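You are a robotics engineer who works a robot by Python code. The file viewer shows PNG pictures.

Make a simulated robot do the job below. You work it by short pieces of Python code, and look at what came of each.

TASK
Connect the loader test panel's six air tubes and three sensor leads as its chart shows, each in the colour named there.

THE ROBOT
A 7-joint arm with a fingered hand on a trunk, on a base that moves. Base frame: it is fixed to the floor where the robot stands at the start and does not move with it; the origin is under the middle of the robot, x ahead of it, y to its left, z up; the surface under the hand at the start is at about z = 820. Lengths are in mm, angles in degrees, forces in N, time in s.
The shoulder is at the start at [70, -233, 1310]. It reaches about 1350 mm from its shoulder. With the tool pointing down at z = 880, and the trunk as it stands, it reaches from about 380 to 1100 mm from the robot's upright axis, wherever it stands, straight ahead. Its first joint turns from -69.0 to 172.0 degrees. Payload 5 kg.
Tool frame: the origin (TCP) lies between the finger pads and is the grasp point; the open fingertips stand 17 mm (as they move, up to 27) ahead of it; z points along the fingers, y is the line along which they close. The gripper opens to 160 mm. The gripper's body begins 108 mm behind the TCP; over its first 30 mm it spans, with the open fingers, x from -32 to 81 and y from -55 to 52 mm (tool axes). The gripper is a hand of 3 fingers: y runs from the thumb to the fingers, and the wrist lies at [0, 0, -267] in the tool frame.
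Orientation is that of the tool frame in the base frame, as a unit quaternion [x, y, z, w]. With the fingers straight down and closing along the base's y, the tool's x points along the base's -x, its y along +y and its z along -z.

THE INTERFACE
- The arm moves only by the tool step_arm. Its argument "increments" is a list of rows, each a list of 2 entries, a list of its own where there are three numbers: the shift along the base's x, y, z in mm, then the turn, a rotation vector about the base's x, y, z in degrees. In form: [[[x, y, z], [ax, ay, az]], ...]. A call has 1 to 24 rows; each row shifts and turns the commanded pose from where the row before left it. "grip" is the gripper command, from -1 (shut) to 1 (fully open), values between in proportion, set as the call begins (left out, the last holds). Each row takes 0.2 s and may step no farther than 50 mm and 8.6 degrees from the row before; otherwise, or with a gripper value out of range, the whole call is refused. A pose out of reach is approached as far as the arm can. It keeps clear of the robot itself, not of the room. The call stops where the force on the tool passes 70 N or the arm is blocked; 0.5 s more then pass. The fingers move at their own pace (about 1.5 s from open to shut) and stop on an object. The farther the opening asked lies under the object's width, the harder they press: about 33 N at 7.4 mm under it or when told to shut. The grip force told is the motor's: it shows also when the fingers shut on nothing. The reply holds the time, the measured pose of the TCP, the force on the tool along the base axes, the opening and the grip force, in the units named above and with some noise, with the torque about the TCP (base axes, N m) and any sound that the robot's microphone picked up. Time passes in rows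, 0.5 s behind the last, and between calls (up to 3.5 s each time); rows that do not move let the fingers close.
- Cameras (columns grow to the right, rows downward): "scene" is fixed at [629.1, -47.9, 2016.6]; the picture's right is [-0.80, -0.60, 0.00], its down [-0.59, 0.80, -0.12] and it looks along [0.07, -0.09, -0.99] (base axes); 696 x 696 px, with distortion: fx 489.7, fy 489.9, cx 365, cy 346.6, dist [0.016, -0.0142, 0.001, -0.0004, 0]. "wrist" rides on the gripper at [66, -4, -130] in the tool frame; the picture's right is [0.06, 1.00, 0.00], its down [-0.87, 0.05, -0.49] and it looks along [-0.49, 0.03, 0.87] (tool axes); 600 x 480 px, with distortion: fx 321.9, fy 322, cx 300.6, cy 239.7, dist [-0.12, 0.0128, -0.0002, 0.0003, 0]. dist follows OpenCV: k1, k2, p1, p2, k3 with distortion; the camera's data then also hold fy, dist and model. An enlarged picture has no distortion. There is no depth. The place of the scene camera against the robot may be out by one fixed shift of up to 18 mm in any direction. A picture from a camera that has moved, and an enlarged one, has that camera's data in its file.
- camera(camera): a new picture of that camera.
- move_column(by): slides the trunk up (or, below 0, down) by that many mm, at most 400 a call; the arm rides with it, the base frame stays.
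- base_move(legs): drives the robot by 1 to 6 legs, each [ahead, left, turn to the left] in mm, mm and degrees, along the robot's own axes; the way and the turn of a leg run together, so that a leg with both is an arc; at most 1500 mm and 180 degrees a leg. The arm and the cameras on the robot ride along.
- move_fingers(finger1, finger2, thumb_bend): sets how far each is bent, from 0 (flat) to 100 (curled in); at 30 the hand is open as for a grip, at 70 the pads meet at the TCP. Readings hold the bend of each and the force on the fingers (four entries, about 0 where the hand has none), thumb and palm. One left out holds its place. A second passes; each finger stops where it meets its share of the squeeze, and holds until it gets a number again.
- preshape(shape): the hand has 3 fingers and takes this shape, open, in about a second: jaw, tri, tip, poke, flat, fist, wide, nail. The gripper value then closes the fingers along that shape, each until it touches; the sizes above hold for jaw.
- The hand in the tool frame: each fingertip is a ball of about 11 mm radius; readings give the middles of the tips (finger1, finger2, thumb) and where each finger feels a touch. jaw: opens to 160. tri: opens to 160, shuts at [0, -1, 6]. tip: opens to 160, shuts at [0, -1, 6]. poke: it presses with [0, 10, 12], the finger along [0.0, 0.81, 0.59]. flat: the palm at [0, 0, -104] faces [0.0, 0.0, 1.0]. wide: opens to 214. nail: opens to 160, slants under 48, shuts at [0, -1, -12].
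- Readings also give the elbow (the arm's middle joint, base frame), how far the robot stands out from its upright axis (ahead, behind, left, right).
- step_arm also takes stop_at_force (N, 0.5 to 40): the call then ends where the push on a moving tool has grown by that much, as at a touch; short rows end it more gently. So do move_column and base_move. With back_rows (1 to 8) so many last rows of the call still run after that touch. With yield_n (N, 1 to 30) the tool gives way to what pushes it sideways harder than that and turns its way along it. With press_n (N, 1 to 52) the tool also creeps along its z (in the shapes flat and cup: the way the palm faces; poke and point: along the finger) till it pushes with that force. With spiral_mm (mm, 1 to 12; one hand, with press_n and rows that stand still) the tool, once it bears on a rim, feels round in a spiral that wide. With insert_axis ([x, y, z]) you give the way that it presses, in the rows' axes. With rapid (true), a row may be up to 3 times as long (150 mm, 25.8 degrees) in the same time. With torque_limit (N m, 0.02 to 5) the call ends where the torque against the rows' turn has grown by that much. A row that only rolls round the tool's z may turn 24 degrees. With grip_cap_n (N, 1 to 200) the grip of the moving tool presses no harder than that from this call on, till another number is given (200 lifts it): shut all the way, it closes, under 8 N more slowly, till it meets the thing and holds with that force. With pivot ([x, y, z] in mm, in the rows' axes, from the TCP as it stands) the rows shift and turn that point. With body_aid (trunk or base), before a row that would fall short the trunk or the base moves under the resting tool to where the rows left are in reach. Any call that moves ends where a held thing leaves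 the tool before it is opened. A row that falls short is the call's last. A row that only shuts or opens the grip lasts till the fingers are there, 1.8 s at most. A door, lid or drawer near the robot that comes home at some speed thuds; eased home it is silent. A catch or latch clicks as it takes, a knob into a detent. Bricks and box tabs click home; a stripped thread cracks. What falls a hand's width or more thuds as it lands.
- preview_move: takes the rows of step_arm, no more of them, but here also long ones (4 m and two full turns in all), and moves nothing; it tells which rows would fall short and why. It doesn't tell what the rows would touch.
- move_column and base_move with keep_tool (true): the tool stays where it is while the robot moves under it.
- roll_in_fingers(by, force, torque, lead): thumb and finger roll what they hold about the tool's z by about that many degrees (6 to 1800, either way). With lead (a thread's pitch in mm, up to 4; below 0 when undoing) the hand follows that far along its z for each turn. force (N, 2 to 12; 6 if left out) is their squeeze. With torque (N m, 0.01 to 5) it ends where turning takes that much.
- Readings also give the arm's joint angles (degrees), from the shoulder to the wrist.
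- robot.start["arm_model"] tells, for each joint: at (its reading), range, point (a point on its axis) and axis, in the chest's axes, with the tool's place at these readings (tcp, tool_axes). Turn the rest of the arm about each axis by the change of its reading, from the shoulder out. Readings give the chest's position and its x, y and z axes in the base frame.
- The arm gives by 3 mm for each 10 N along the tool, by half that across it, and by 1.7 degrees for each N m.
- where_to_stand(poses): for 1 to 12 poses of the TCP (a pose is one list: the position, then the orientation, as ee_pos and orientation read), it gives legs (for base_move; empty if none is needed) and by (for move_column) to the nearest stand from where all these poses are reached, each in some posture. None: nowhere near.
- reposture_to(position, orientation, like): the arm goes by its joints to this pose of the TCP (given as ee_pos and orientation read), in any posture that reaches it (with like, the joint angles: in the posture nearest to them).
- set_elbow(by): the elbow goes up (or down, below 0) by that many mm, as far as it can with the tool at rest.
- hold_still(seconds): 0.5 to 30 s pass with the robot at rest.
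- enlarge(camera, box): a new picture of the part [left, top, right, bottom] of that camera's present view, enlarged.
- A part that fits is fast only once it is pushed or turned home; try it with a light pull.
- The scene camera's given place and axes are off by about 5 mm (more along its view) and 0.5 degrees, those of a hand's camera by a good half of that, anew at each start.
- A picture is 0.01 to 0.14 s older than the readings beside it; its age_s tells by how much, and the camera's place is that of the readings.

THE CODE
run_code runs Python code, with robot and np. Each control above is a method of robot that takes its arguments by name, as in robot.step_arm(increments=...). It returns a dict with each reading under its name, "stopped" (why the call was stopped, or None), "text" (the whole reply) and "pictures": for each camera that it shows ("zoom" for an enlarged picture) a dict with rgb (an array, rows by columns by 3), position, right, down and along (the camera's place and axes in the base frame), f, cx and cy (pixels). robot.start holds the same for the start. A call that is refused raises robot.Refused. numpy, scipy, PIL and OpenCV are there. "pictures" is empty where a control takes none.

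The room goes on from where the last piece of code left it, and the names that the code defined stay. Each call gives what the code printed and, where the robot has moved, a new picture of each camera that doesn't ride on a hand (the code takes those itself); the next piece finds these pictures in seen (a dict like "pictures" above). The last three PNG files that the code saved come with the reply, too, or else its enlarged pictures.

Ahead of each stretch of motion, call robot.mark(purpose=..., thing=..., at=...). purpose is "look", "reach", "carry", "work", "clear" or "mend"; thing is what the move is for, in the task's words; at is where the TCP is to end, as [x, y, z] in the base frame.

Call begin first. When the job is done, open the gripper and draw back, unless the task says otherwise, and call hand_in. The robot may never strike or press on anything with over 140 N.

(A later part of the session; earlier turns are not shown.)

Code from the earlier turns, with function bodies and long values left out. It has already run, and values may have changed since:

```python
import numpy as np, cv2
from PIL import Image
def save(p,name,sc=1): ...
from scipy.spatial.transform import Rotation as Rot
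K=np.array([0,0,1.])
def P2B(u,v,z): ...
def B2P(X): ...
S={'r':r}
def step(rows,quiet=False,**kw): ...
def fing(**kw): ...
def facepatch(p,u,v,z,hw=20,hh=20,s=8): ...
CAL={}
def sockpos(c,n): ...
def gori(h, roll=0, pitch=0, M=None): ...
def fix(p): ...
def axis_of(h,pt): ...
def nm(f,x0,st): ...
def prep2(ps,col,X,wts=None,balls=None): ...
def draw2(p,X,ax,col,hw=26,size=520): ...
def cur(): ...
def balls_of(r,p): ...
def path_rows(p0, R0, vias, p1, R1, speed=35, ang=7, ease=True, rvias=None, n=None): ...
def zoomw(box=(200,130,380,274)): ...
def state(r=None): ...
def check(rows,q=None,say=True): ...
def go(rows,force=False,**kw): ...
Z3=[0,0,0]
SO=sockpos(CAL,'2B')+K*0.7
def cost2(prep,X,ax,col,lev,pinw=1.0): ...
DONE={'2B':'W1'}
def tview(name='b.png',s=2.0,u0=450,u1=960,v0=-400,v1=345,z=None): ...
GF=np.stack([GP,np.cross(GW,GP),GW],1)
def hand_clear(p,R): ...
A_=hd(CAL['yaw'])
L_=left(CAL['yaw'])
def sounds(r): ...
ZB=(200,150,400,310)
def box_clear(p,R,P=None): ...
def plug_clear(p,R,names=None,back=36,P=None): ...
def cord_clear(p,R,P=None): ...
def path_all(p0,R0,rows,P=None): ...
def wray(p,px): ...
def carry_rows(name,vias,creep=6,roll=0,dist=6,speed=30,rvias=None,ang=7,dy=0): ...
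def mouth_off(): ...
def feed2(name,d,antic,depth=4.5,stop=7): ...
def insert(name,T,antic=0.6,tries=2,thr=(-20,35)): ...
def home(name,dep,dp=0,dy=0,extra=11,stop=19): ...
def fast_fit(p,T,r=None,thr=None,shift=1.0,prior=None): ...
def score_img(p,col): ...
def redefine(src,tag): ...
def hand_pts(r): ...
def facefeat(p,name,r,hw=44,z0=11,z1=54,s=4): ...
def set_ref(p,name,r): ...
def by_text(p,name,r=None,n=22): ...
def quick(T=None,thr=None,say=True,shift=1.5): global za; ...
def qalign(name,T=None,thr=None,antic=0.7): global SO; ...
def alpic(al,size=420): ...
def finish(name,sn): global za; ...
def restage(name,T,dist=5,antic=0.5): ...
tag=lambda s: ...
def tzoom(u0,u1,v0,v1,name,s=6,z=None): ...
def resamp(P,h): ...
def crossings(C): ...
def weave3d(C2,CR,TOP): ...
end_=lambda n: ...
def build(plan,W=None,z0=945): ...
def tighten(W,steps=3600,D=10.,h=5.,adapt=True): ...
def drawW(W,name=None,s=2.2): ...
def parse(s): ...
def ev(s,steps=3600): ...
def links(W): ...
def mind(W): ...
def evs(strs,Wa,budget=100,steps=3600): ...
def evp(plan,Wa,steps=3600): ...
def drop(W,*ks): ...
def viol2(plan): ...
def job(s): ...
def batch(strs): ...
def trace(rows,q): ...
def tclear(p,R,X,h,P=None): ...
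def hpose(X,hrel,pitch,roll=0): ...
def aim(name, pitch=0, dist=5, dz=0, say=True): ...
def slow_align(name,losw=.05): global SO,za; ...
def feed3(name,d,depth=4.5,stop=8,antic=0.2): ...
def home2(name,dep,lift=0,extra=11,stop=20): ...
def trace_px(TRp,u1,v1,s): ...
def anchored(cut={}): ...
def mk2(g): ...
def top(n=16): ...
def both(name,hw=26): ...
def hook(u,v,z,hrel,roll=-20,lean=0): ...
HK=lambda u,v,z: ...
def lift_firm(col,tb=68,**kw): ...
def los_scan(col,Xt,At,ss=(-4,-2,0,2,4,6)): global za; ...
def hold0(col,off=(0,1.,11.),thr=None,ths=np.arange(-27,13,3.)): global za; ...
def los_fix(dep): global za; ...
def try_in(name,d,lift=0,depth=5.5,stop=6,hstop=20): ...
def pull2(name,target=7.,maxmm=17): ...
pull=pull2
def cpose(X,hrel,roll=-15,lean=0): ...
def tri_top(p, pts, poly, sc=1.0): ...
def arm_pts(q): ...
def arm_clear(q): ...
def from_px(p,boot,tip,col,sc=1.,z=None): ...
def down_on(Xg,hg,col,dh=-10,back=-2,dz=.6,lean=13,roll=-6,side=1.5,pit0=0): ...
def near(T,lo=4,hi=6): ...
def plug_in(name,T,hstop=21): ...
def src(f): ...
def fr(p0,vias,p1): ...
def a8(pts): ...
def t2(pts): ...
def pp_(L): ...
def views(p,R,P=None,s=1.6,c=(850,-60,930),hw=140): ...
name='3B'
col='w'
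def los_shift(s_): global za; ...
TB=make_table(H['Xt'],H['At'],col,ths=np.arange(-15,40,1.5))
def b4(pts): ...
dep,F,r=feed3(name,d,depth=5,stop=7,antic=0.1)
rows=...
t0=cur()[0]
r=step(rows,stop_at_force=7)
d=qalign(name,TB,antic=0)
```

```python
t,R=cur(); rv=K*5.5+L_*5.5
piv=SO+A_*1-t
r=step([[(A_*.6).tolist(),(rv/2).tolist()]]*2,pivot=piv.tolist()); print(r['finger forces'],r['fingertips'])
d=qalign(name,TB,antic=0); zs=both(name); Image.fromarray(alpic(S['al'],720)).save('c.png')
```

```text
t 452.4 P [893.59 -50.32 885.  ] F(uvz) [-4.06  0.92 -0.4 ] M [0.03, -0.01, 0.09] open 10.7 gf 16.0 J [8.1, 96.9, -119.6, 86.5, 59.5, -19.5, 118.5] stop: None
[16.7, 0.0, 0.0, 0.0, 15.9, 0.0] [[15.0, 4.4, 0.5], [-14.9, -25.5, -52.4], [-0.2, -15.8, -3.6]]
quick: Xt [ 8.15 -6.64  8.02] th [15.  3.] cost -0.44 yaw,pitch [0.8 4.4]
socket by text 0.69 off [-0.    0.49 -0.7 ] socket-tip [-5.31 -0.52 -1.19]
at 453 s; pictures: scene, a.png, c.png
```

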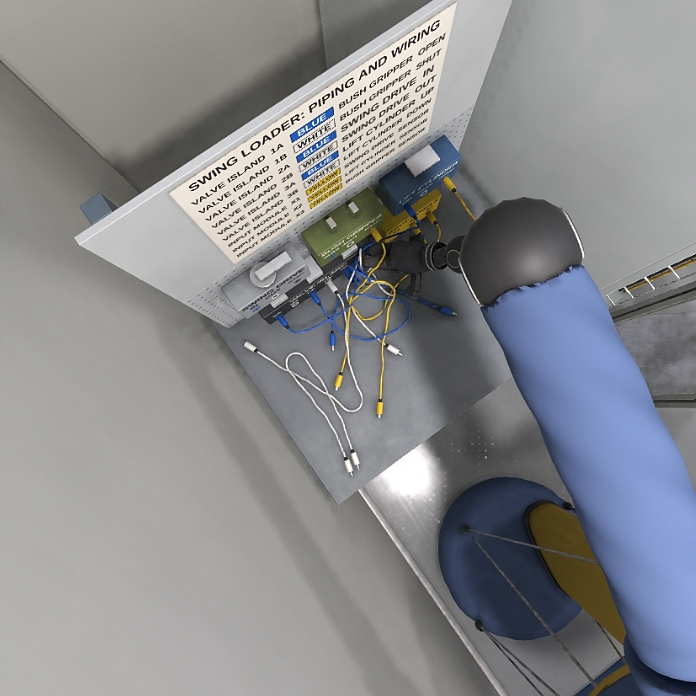

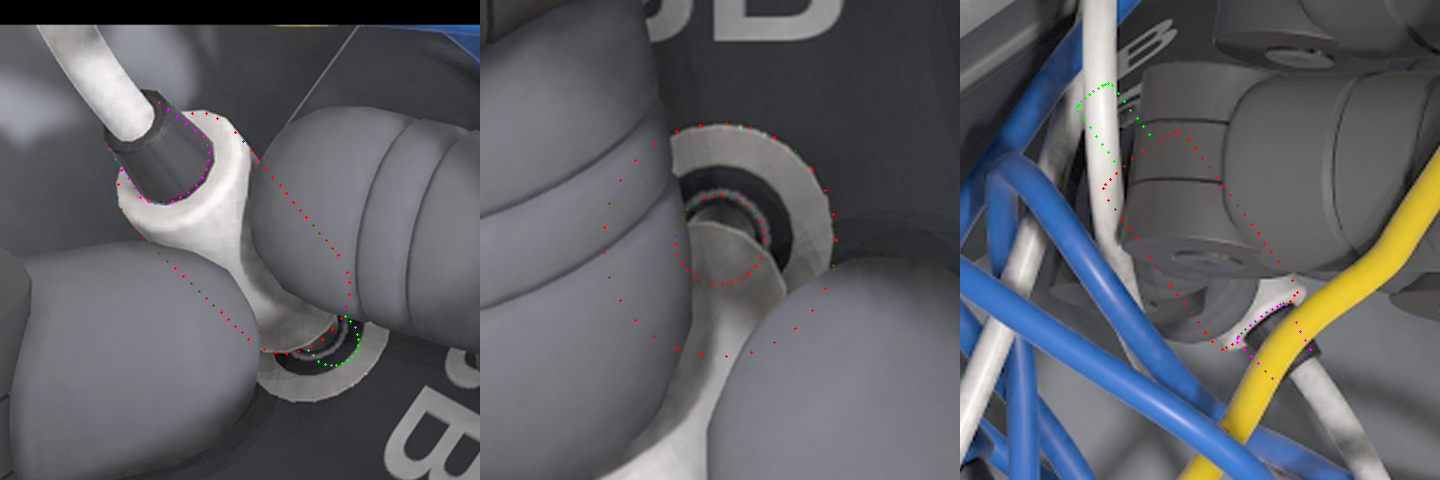

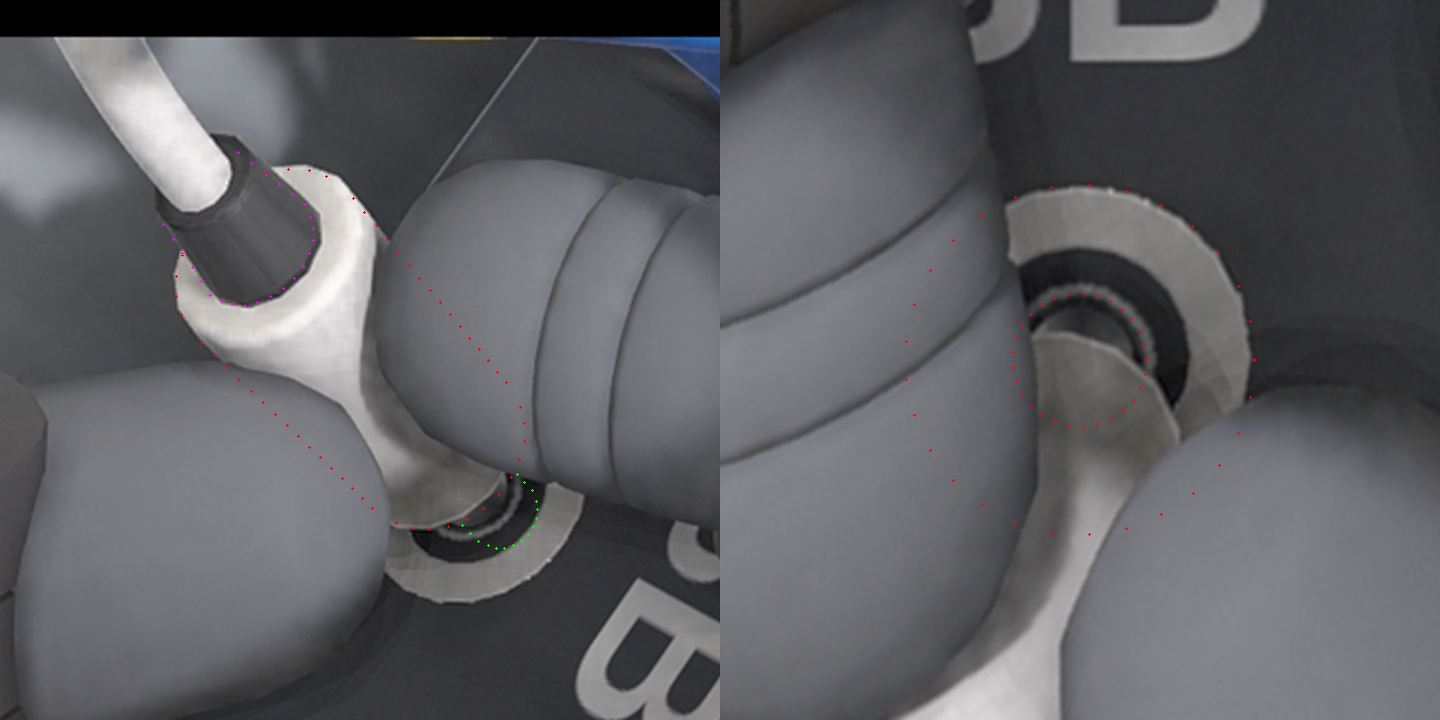

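```python
t0=cur()[0]
rows=[[(A_*1.8+K*.6).tolist(),Z3]]*2+[[(A_*2.).tolist(),Z3]]*5
r=step(rows,stop_at_force=14); print(B2P(cur()[0]-t0),r['finger forces'],r['fingertips'],sounds(r))
za=zoomw(ZB); save(za,'a.png'); im=facepatch(fix(za),*B2P(sockpos(CAL,name)),hw=22,hh=22,s=12); Image.fromarray((255*(im/255.)**.7).astype(np.uint8)).save('c.png')
```

```text
t 454.2 P [902.58 -51.58 886.8 ] F(uvz) [-14.45   1.94   2.2 ] M [0.0, -0.14, 0.13] open 10.4 gf 18.4 J [8.0, 96.8, -119.5, 84.9, 59.2, -18.5, 119.7] stop: None
[ 6.41 -0.04  3.11] [18.4, 0.1, 0.1, 0.1, 18.6, 0.0] [[14.9, 3.1, 0.2], [-14.9, -25.5, -52.4], [-0.2, -17.5, -4.5]] []
at 454 s; pictures: scene, a.png, c.png
```

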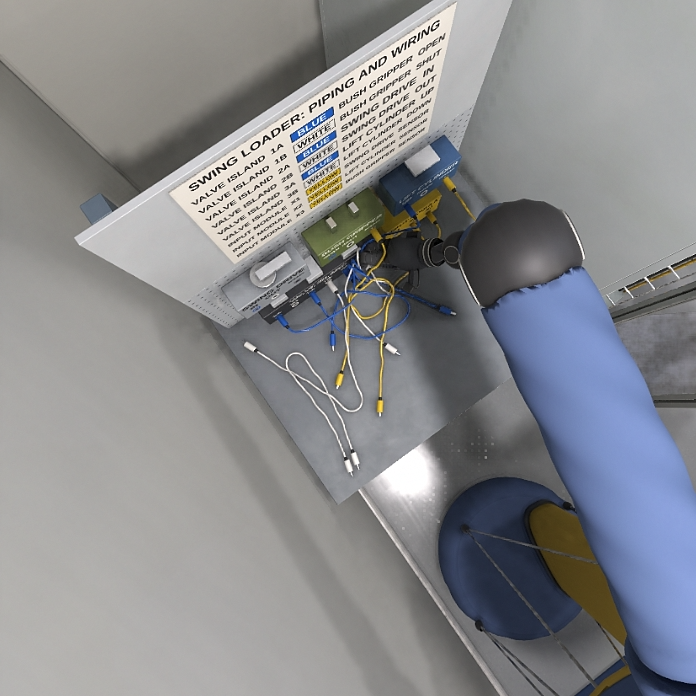

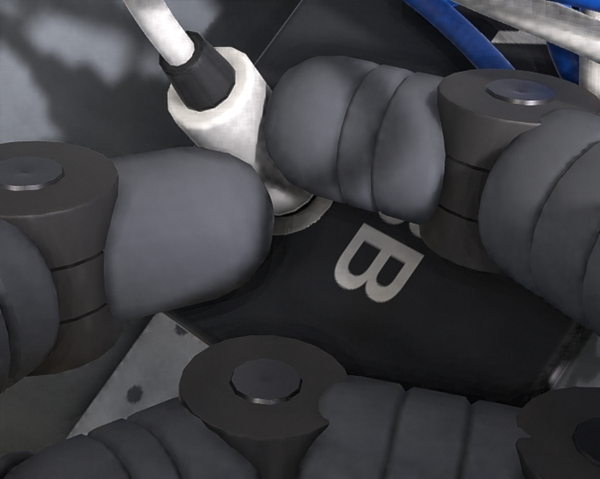

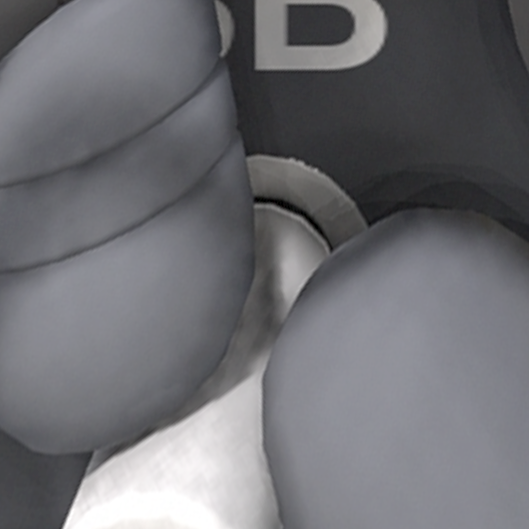

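```python
t,R=cur(); r=S['r']; P=hand_pts(r); print(box_clear(t,R,P),[None if q is None else B2P(t+R.apply(q)).round(1) for q in r['touch']],[B2P(t+R.apply(q)).round(1) for q in r['fingertips']])
Xs,c=by_text(za,name); print(c,B2P(Xs))
def gapfit(p,Xs,col,gs=(0,1.5,3,4.5,6),show='a.png'):
    f=fix(p); pr_=prep2([f],col,Xs-A_*16,balls=[balls_of(S['r'],p)]); y0=CAL['yaw']; res=[]
    for g in gs:
        def cf(x,lev):
            ax=axis_of(y0+x[0],x[1]); return cost2(pr_,Xs+x[2]*L_+x[3]*K-ax*(14+g),ax,col,lev,0)+0.01*(x[2]**2+x[3]**2)/.6**2
        x=nm(lambda x:cf(x,1),[0,0,0,0],[2,2,.3,.3]); x=nm(lambda x:cf(x,2),x,[1,1,.2,.2]); print(g,x.round(1),round(cf(x,2),3)); ax=axis_of(y0+x[0],x[1]); res.append((cf(x,2),g,Xs+x[2]*L_+x[3]*K-ax*(14+g),ax))
    c,g,X,ax=min(res,key=lambda a:a[0]); Image.fromarray(draw2(f,X,ax,col,hw=22,size=600)).save(show); return g,X,ax
g,X,ax=gapfit(za,Xs,col)
print([B2P(t+R.apply(q)-X).round(1) for q in r['fingertips']])
```

```text
(2.6, 'f1d') [array([897.7, -40.9, 877.7]), None, array([895. , -51.4, 870.3])] [array([892.1, -39.3, 886.9]), array([ 873.7, -101.2,  904. ]), array([892. , -62.9, 876.2])]
0.6508177518844604 [911.4  -45.36 872.87]
0 [-0.7  2.2  0.6 -0.7] -0.358
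1.5 [-0.6  1.2  0.1  0.2] -0.413
3 [ 0.4 -1.6  0.3 -0.2] -0.372
4.5 [ 0.8 -2.7  0.1  0.5] -0.377
6 [ 0.8 -5.1 -0.2  0.1] -0.338
[array([-3.8,  5.9, 14.1]), array([-22.2, -56.1,  31.3]), array([ -3.9, -17.8,   3.4])]
at 454 s; pictures: a.png
```

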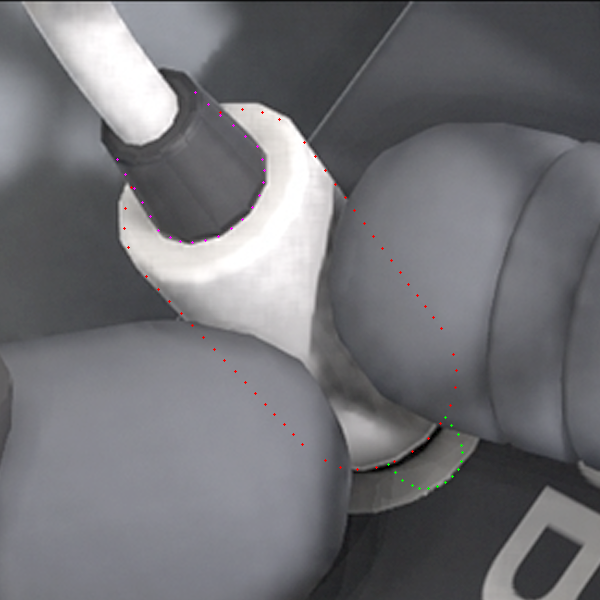

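```python
t0=cur()[0]
r=step([[(A_*1.4).tolist(),Z3]]*3,stop_at_force=8); print(B2P(cur()[0]-t0),r['finger forces'],r['fingertips'],sounds(r))
za=zoomw(ZB); save(za,'a.png'); im=facepatch(fix(za),*B2P(sockpos(CAL,name)),hw=22,hh=22,s=12); Image.fromarray((255*(im/255.)**.7).astype(np.uint8)).save('c.png')
```

```text
t 455.7 P [903.18 -52.12 889.3 ] F(uvz) [-10.12  -0.15   5.7 ] M [-0.05, 0.03, 0.1] open 10.8 gf 16.8 J [8.0, 96.8, -119.4, 85.5, 59.4, -19.8, 119.3] stop: stopped in row 3: the force on the tool changed by as much as was asked; the commanded pose now lies on the row's line, as far along as the tool got
[ 2.34 -0.38  1.14] [16.4, 0.0, 0.0, 0.2, 17.2, 0.1] [[15.2, -0.3, -1.2], [-14.7, -25.7, -52.8], [-0.5, -21.2, -1.4]] ['heard: snap']
at 456 s; pictures: scene, a.png, c.png
```

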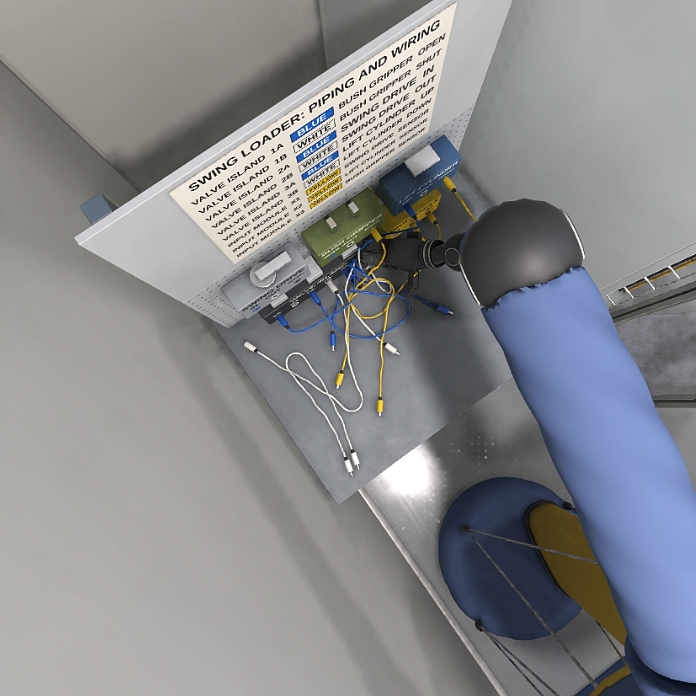

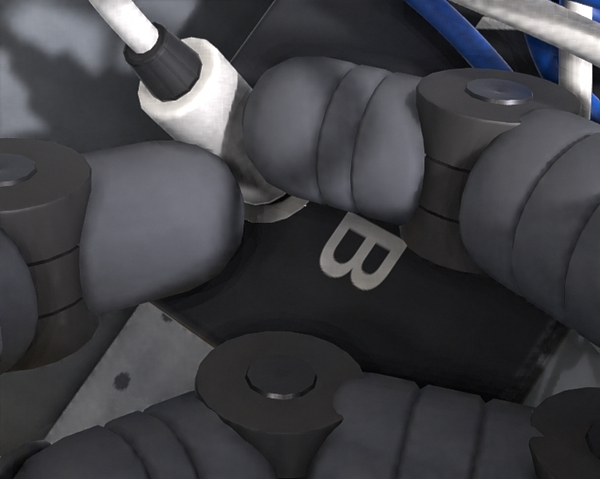

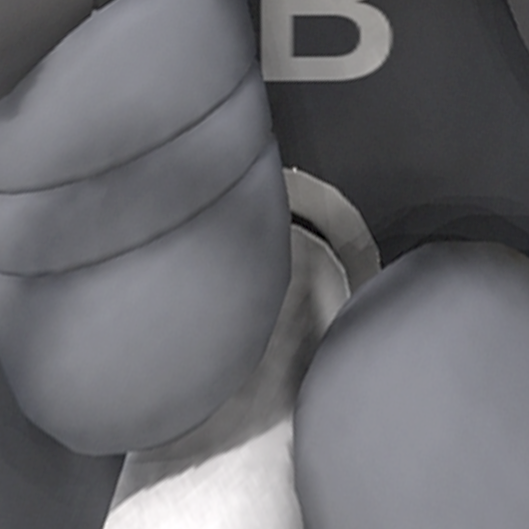

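```python
r=step([[(-A_*2.2+K*.9).tolist(),Z3]]*2+[[(-A_*1.8).tolist(),Z3]]*2+[[Z3,Z3]]*2); print(sounds(r),r['finger forces'],r['fingertips'],B2P(r.get('mean force',r['contact_force'])))
za=zoomw(ZB); im=facepatch(fix(za),*B2P(sockpos(CAL,name)),hw=22,hh=22,s=12); Image.fromarray((255*(im/255.)**.7).astype(np.uint8)).save('c.png')
Xs,c=by_text(za,name); print(c); g,X,ax=gapfit(za,Xs,col,gs=(0,.75,1.5,2.25,3))
```

```text
t 458.2 P [897.53 -53.17 889.1 ] F(uvz) [-0.15 -1.2   0.7 ] M [-0.02, 0.06, 0.02] open 5.9 gf 0.0 J [7.8, 97.4, -119.2, 86.4, 59.0, -19.0, 118.9] stop: stopped in row 6: the held thing left the tool; the commanded pose is now the measured one
[] [0.0, 0.1, 0.1, 0.0, 0.1, 0.1] [[15.5, -14.0, -10.0], [-15.1, -26.0, -53.2], [-1.2, -25.4, -1.5]] [ 3.21 -0.12  4.58]
0.27185744047164917
0 [-4.5  7.4  0.1 -0.1] -0.11
0.75 [-3.6  5.6  0.2 -0. ] -0.119
1.5 [-3.   3.3  0.1 -0.1] -0.119
2.25 [-2.3  1.4  0.  -0.1] -0.124
3 [-1.7  0.3  0.1 -0.1] -0.126
at 458 s; pictures: scene, c.png, a.png
```

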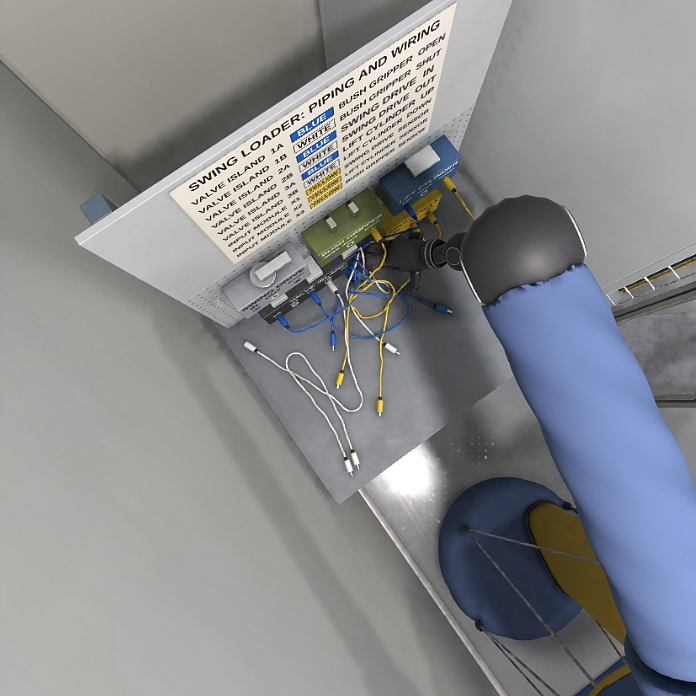

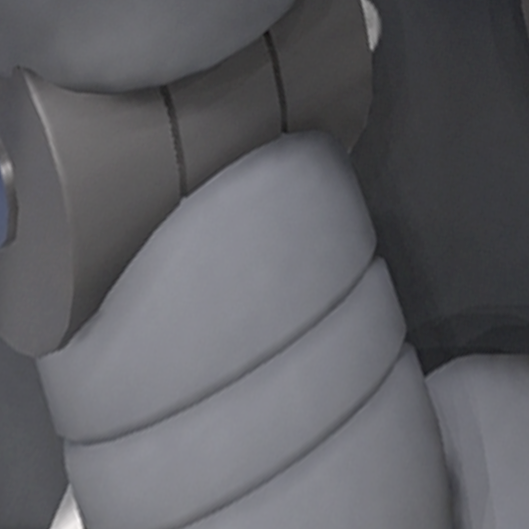

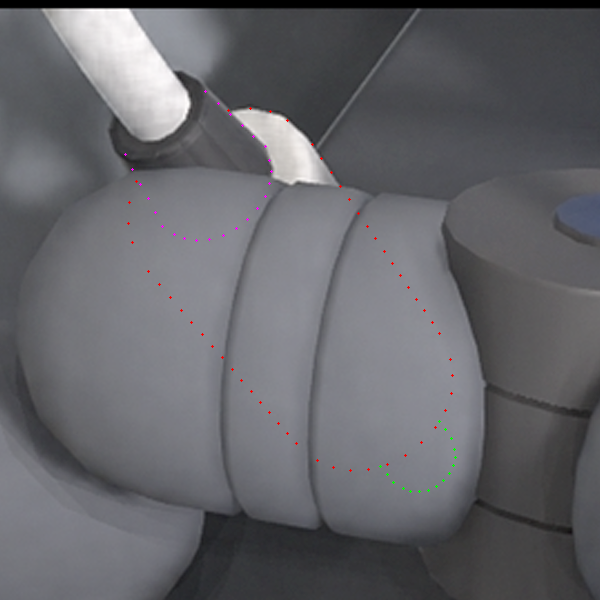

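```python
t,R=cur(); mv=-R.apply([0,0,1.])*5-A_*3
robot.mark(purpose='mend',thing='white tube plug in 3B, pinch slid off',at=(t+mv).tolist())
r=step([[mv.tolist(),Z3]])
r=fing(finger1=68,thumb_bend=58)
za=zoomw(ZB); im=facepatch(fix(za),*B2P(sockpos(CAL,name)),hw=22,hh=22,s=12); Image.fromarray((255*(im/255.)**.7).astype(np.uint8)).save('c.png')
Xs,c=by_text(za,name); print(c); g,X,ax=gapfit(za,Xs,col,gs=(0,.75,1.5,2.25,3,4.5)); save(robot.camera(camera='wrist')['pictures']['wrist'],'b.png')
```

```text
t 458.7 P [893.51 -55.06 891.9 ] F(uvz) [ 0.16  0.16 -0.4 ] M [0.0, 0.03, -0.02] open 5.8 gf 0.0 J [7.6, 97.8, -119.3, 87.3, 59.5, -19.2, 118.3] stop: None
t 459.8 bend [68.0, 100.0, 58.0] tips [[14.6, 15.2, 7.6], [-15.1, -26.0, -53.2], [0.9, -27.8, -1.7]] ff [0.0, 0.0, 0.0, 0.0, 0.0, 0.1] gf 0.1 F(uvz) [-0.03  0.1  -0.8 ] stop None
0.7679639458656311
0 [-2.   2.3  0.4 -0.5] -0.605
0.75 [-1.8  2.   0.2 -0. ] -0.645
1.5 [-1.6  1.7  0.1  0.4] -0.67
2.25 [-0.6 -1.1  0.4 -0.5] -0.571
3 [-0.3 -1.7  0.3 -0.2] -0.598
4.5 [ 0.4 -3.5  0.3 -0.1] -0.602
at 460 s; pictures: scene, c.png, a.png, b.png
```

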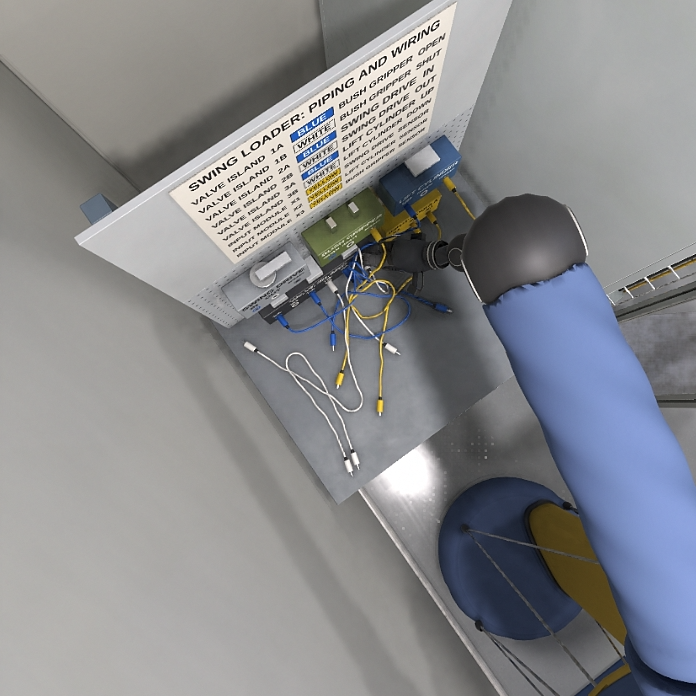

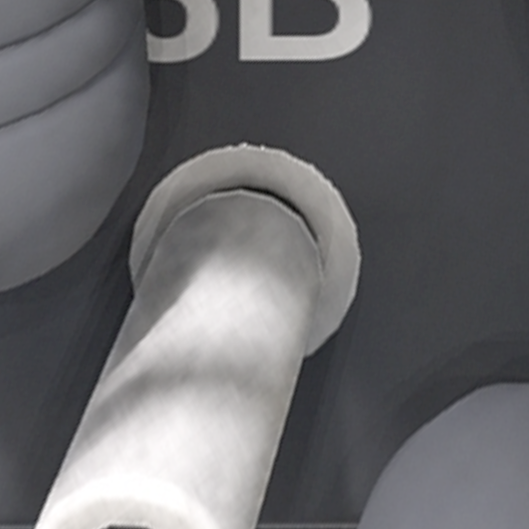

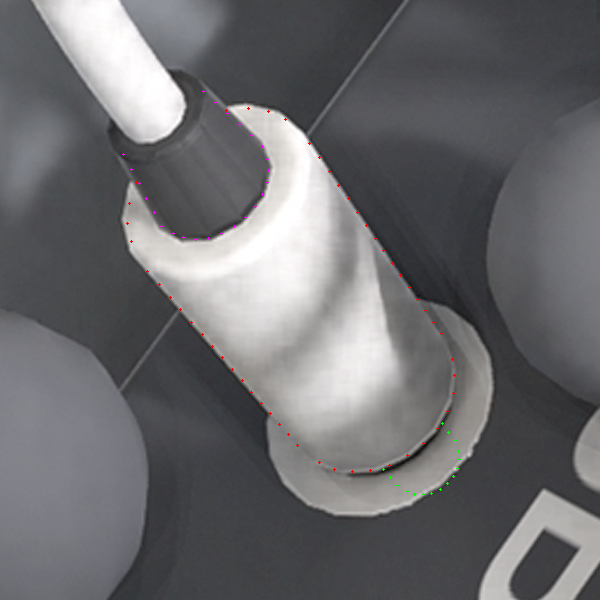

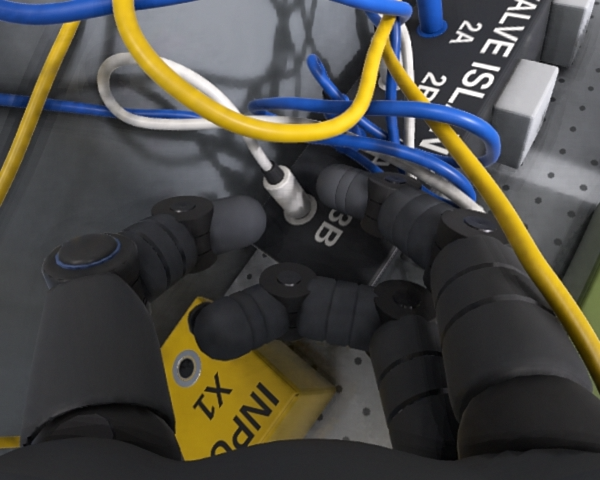

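```python
def regrip_pose(Xc,along=-6.,perp=3.,square=True):
    t,R=cur(); f72=np.array([15,7.,2.2]); t60=np.array([0,-23.,-3.3]); mid=(f72+t60)/2; ln=R.apply(f72-t60); ln/=np.linalg.norm(ln)
    ang=np.arcsin(ln@A_); axs=np.cross(A_,ln); axs/=np.linalg.norm(axs); Rn=Rot.from_rotvec(axs*ang*(1 if square else 0))*R
    up=np.cross(A_,ln); up/=np.linalg.norm(up); up*=np.sign(up[2])
    pn=Xc+A_*along+up*perp-Rn.apply(mid)
    print('square by',round(np.degrees(ang),1),'move',B2P(pn-t).round(1),[B2P(pn+Rn.apply(q)-Xc).round(1) for q in (f72,t60)],box_clear(pn,Rn,hand_pts(S['r'])))
    return pn,Rn
pn,Rn=regrip_pose(X,square=False)
t,R=cur(); print(B2P(t),[B2P(t+R.apply(q)-X).round(1) for q in S['r']['fingertips']])
```

```text
square by 8.3 move [ 6.5  8.2 -9.6] [array([-3.6, 13. , 11. ]), array([ -8.4, -16.1,  -5.9])] (0.0, 'f1d')
[892.54 -53.85 891.84] [array([-3.4, 11.7, 23. ]), array([-32.1, -60.9,  36.8]), array([-16.7, -25.4,  -0.9])]
at 460 s; pictures: none, as the robot has not moved
```

```python
pn,Rn=regrip_pose(X,along=-8.,perp=3.,square=True)
rows=path_rows(t,R,[],pn,Rn,n=2); check(rows); print(plug_clear(pn,Rn,P=hand_pts(S['r'])),cord_clear(pn,Rn,hand_pts(S['r'])),hand_clear(pn,Rn))
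```

```text
square by 8.3 move [ 4.   9.3 -9. ] [array([-8.1, 13.1, 11.1]), array([ -7.9, -16.2,  -5.9])] (7.1, 'f2m')
sim: rows 2 margin 18 clear 79 ok True end [   7.   94. -121.   83.   66.  -19.  112.] elbow [ 646.  -72. 1498.]
{'3A': (13.3, 'f1tip')} {'UP': (1, 'f2p'), 'GS': (7, 'f1p'), 'W3': (2, 'f1p'), 'B2': (0, 'f1mid')} {'box': np.float64(0.2), 'wall': np.float64(202.6), 'tab': np.float64(31.3)}
at 460 s; pictures: none, as the robot has not moved
```

```python
robot.mark(purpose='work',thing='white tube plug in 3B',at=pn.tolist())
r=go(rows); print(r['finger forces'])
r=fing(finger1=78,thumb_bend=66)
t,R=cur(); print([B2P(t+R.apply(q)-X).round(1) for q in r['fingertips']]); save(zoomw(ZB),'a.png')
```

```text
sim: rows 2 margin 18 clear 79 ok True end [   7.   94. -121.   83.   66.  -19.  112.] elbow [ 646.  -72. 1498.]
t 460.6 P [898.03 -45.46 881.5 ] F(uvz) [-0.26 -0.19  1.2 ] M [0.03, -0.03, 0.02] open 31.4 gf 0.1 J [6.5, 94.2, -121.0, 82.5, 65.8, -18.7, 112.6] stop: None
[0.0, 0.1, 0.1, 0.0, 0.0, 0.1]
t 461.7 bend [70.0, 100.0, 67.0] tips [[14.9, 12.0, 3.6], [-14.8, -24.8, -52.9], [0.2, -13.3, -0.2]] ff [17.3, 0.0, 0.0, 0.1, 28.2, 0.1] gf 22.7 F(uvz) [-6.28 -9.01 -0.2 ] stop None
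[array([-8.8, 12.1,  9.1]), array([-25.5, -58.4,  22.3]), array([ -6.7, -13.5,  -5.4])]
at 462 s; pictures: scene, a.png
```

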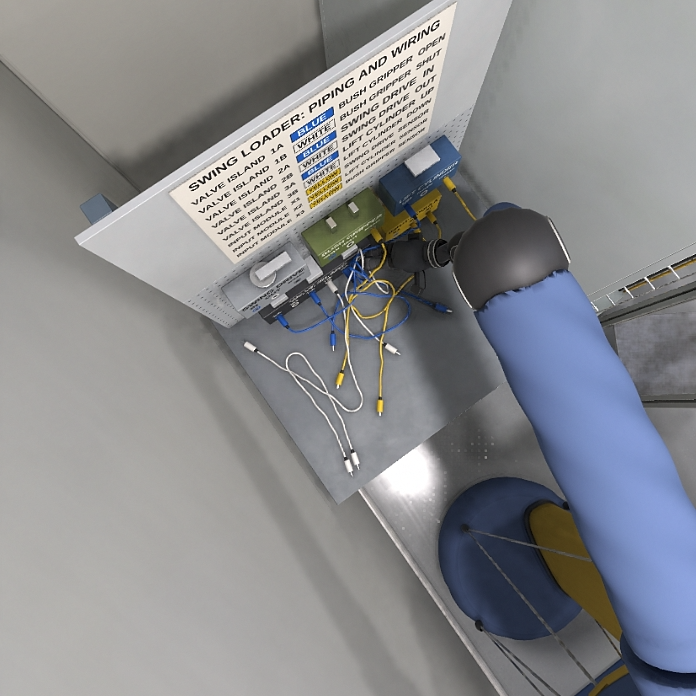

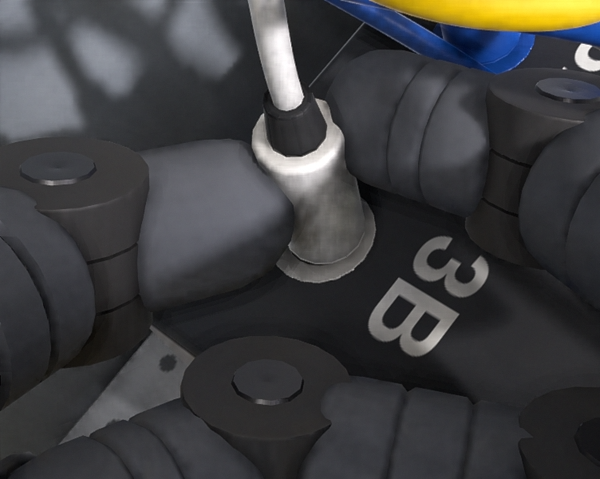

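```python
r=step([[(A_*1.5-L_*1.8).tolist(),Z3]]*2+[[(A_*1.5).tolist(),Z3]]*2,stop_at_force=14); print(r['finger forces'],sounds(r))
za=zoomw(ZB); im0=facepatch(fix(za),*B2P(sockpos(CAL,name)),hw=22,hh=22,s=12)
F=pull(name,target=8)
za=zoomw(ZB); im=facepatch(fix(za),*B2P(sockpos(CAL,name)),hw=22,hh=22,s=12); Image.fromarray((255*(np.hstack([im0,im])/255.)**.7).astype(np.uint8)).save('c.png')
```

```text
t 464.1 P [895.55 -52.54 877.5 ] F(uvz) [-4.28 -2.71  0.6 ] M [0.0, 0.06, 0.03] open 14.5 gf 24.2 J [6.0, 93.7, -121.4, 82.0, 66.1, -18.5, 113.2] stop: stopped in row 4: the force on the tool changed by as much as was asked; the commanded pose now lies on the row's line, as far along as the tool got
[21.4, 0.0, 0.0, 0.0, 25.9, 0.1] []
pull 6.4 mm -> 10.3 N [] ff [18.8, 0.0, 0.1, 0.0, 24.5, 0.1] None
at 465 s; pictures: scene, c.png
```

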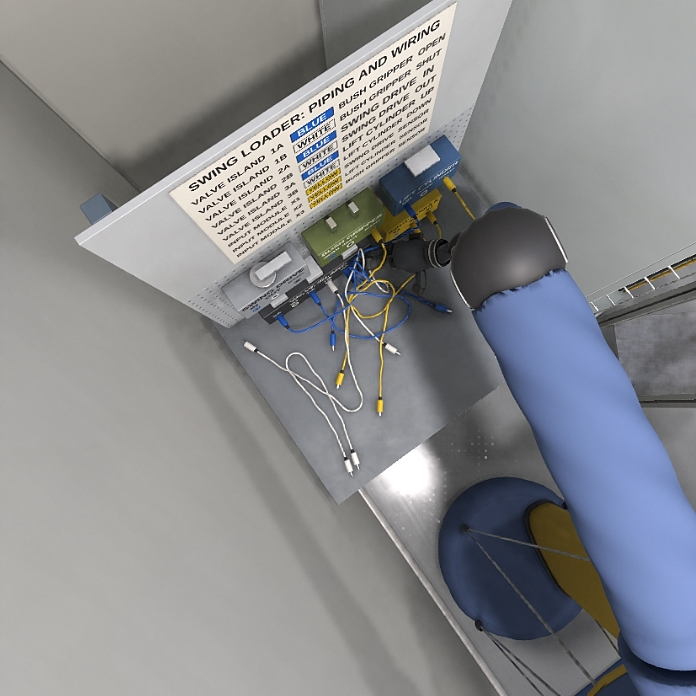

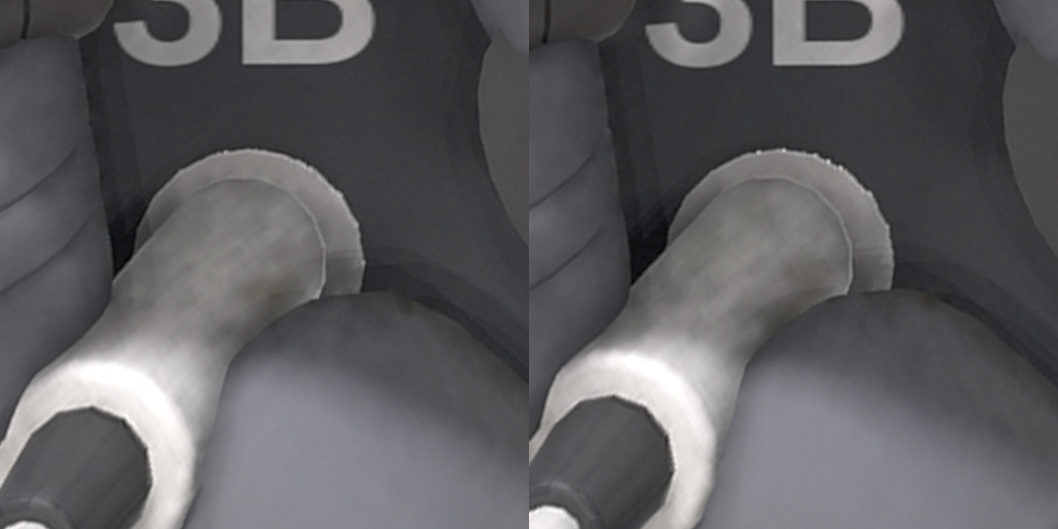

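```python
DONE['3B']='W3'
pl=P2B(700,-50,965); Rl=gori(40-17.5,-5,-8,GF)
robot.mark(purpose='clear',thing='white tube plug in 3B',at=pl.tolist())
r=fing(finger1=66,thumb_bend=60)
p0,R0=cur(); print(B2P(p0))
vias=[p0-A_*8+K*12-L_*10,p0-A_*24+K*18-L_*52,P2B(825,-118,918),P2B(765,-105,950)]
f_=fr(p0,vias,pl)
rows=path_rows(p0,R0,vias,pl,Rl,speed=28,ang=7,rvias=[(f_[1],R0),(f_[3],hpose(P2B(780,-100,915),8,-4,12)[1])])
ok,q=check(rows); path_all(p0,R0,rows,hand_pts(S['r']))
if ok:
    r=go(rows[:5]); print(sounds(r),r['finger forces']); save(robot.camera(camera='wrist')['pictures']['wrist'],'a.png'); tzoom(680,930,-230,100,'b.png',s=4)
```

```text
t 466.4 bend [66.0, 100.0, 61.0] tips [[14.2, 19.4, 6.2], [-14.8, -24.8, -52.9], [0.2, -22.9, -3.4]] ff [0.0, 0.0, 0.0, 0.1, 0.0, 0.0] gf 0.0 F(uvz) [ 0.42 -1.34 -0.3 ] stop None
[888.93 -50.42 877.11]
sim: rows 15 margin 10 clear 24 ok True end [  -7.  112. -109.  111.   53.   -2.   56.] elbow [ 624.  -40. 1671.]
0 [882. -59. 888.] box (20.1, 'f1d') wall 188 tab 38 {'3B': (10.3, 'f1tip')} {'UP': (1, 'f2p'), 'GS': (3, 'f1m'), 'W3': (2, 'f1mid'), 'B2': (1, 'f1mid')}
1 [874. -84. 892.] box (27.7, 'f1d') wall 163 tab 41 {'3B': (17.4, 'f1tip')} {'UP': (1, 'f1mid'), 'GS': (10, 'f1m'), 'W3': (1, 'f1m'), 'B2': (5, 'f1d')}
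2 [ 860. -105.  897.] box (41.4, 'f1d') wall 144 tab 47 {} {'UP': (4, 'f1mid'), 'GS': (15, 'thm'), 'W3': (5, 'f1mid'), 'B2': (24, 'f1d'), 'X2': (22, 'thm')}
3 [ 838. -113.  910.] box (60.6, 'f2m') wall 140 tab 62 {} {'UP': (6, 'f2m'), 'GS': (21, 'thd'), 'W3': (4, 'f1d')}
4 [ 816. -120.  923.] box (76.4, 'f2m') wall 140 tab 79 {} {'UP': (23, 'f2m'), 'W3': (19, 'f1d')}
5 [ 793. -116.  937.] box (96.5, 'f2m') wall 149 tab 96 {} {}
6 [ 771. -108.  948.] box (99, None) wall 164 tab 109 {} {}
7 [ 758. -101.  952.] box (99, None) wall 170 tab 114 {} {}
8 [749. -96. 955.] box (99, None) wall 173 tab 117 {} {}
9 [739. -89. 958.] box (99, None) wall 178 tab 120 {} {}
10 [730. -82. 961.] box (99, None) wall 186 tab 123 {} {}
11 [721. -73. 963.] box (99, None) wall 196 tab 126 {} {}
12 [712. -64. 964.] box (99, None) wall 203 tab 127 {} {}
13 [703. -54. 965.] box (99, None) wall 210 tab 129 {} {}
14 [700. -50. 965.] box (99, None) wall 213 tab 129 {} {}
at 466 s; pictures: scene
```

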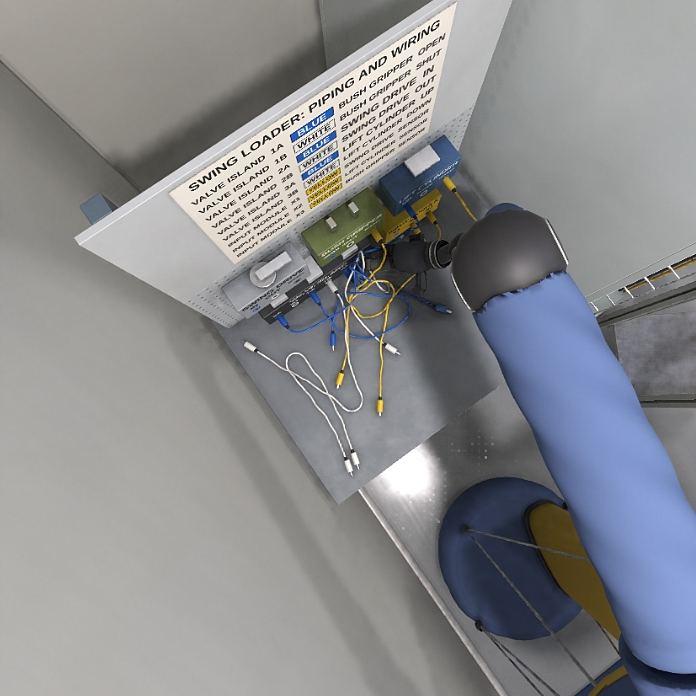

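```python
Ra=hpose(P2B(860,-100,880),0,0,22)[1]; Rb_=hpose(P2B(780,-100,915),4,-4,10)[1]
vias=[p0-A_*8+K*12-L_*10,p0-A_*24+K*18-L_*46,P2B(822,-108,918),P2B(765,-98,950)]
f_=fr(p0,vias,pl)
rows=path_rows(p0,R0,vias,pl,Rl,speed=28,ang=7,rvias=[(f_[1],Ra),(f_[3],Rb_)])
ok,q=check(rows); path_all(p0,R0,rows,hand_pts(S['r']))
if ok:
    r=go(rows); print(sounds(r),r['finger forces']); pwC=robot.camera(camera='wrist')['pictures']['wrist']; save(pwC,'a.png'); tview('b.png'); tzoom(720,930,-160,170,'c.png',s=4.5)
```

```text
sim: rows 15 margin 19 clear 74 ok True end [  -5.  112. -110.  111.   52.   -2.   56.] elbow [ 622.  -45. 1673.]
0 [882. -59. 889.] box (17.8, 'f1d') wall 193 tab 39 {'3B': (9.7, 'f1tip')} {'UP': (1, 'f1tip'), 'GS': (5, 'f1m'), 'W3': (1, 'f1d'), 'B2': (2, 'f1mid')}
1 [873. -85. 893.] box (22.4, 'f1d') wall 176 tab 46 {'3B': (16.5, 'f1tip')} {'UP': (1, 'f1mid'), 'GS': (9, 'f1m'), 'W3': (1, 'f1tip'), 'B2': (3, 'f1d')}
2 [ 855. -100.  899.] box (38.7, 'f1d') wall 168 tab 56 {} {'UP': (1, 'f1tip'), 'GS': (11, 'f1m'), 'W3': (2, 'f1mid'), 'B2': (16, 'f1d')}
3 [ 831. -106.  912.] box (61.0, 'f2m') wall 165 tab 71 {} {'UP': (5, 'f2m'), 'GS': (20, 'f1mid'), 'W3': (2, 'f1mid'), 'B2': (20, 'f1d')}
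4 [ 808. -109.  926.] box (80.2, 'f2m') wall 166 tab 86 {} {'W3': (13, 'f1d')}
5 [ 785. -105.  940.] box (99, None) wall 174 tab 102 {} {}
6 [764. -98. 950.] box (99, None) wall 184 tab 112 {} {}
7 [755. -94. 953.] box (99, None) wall 183 tab 115 {} {}
8 [746. -89. 956.] box (99, None) wall 184 tab 118 {} {}
9 [738. -83. 959.] box (99, None) wall 188 tab 121 {} {}
10 [729. -77. 961.] box (99, None) wall 193 tab 124 {} {}
11 [720. -70. 963.] box (99, None) wall 201 tab 126 {} {}
12 [712. -62. 964.] box (99, None) wall 206 tab 128 {} {}
13 [703. -54. 965.] box (99, None) wall 211 tab 129 {} {}
14 [700. -50. 965.] box (99, None) wall 213 tab 129 {} {}
sim: rows 15 margin 19 clear 74 ok True end [  -5.  112. -110.  111.   52.   -2.   56.] elbow [ 622.  -45. 1673.]
t 469.7 P [701.28 -49.3  967.9 ] F(uvz) [-0.09  0.6  -0.3 ] M [0.01, -0.03, -0.01] open 29.9 gf 0.1 J [-5.0, 112.5, -109.5, 111.7, 52.0, -2.2, 56.0] stop: None
[] [0.1, 0.0, 0.1, 0.1, 0.0, 0.1]
at 470 s; pictures: scene, a.png, b.png, c.png
```

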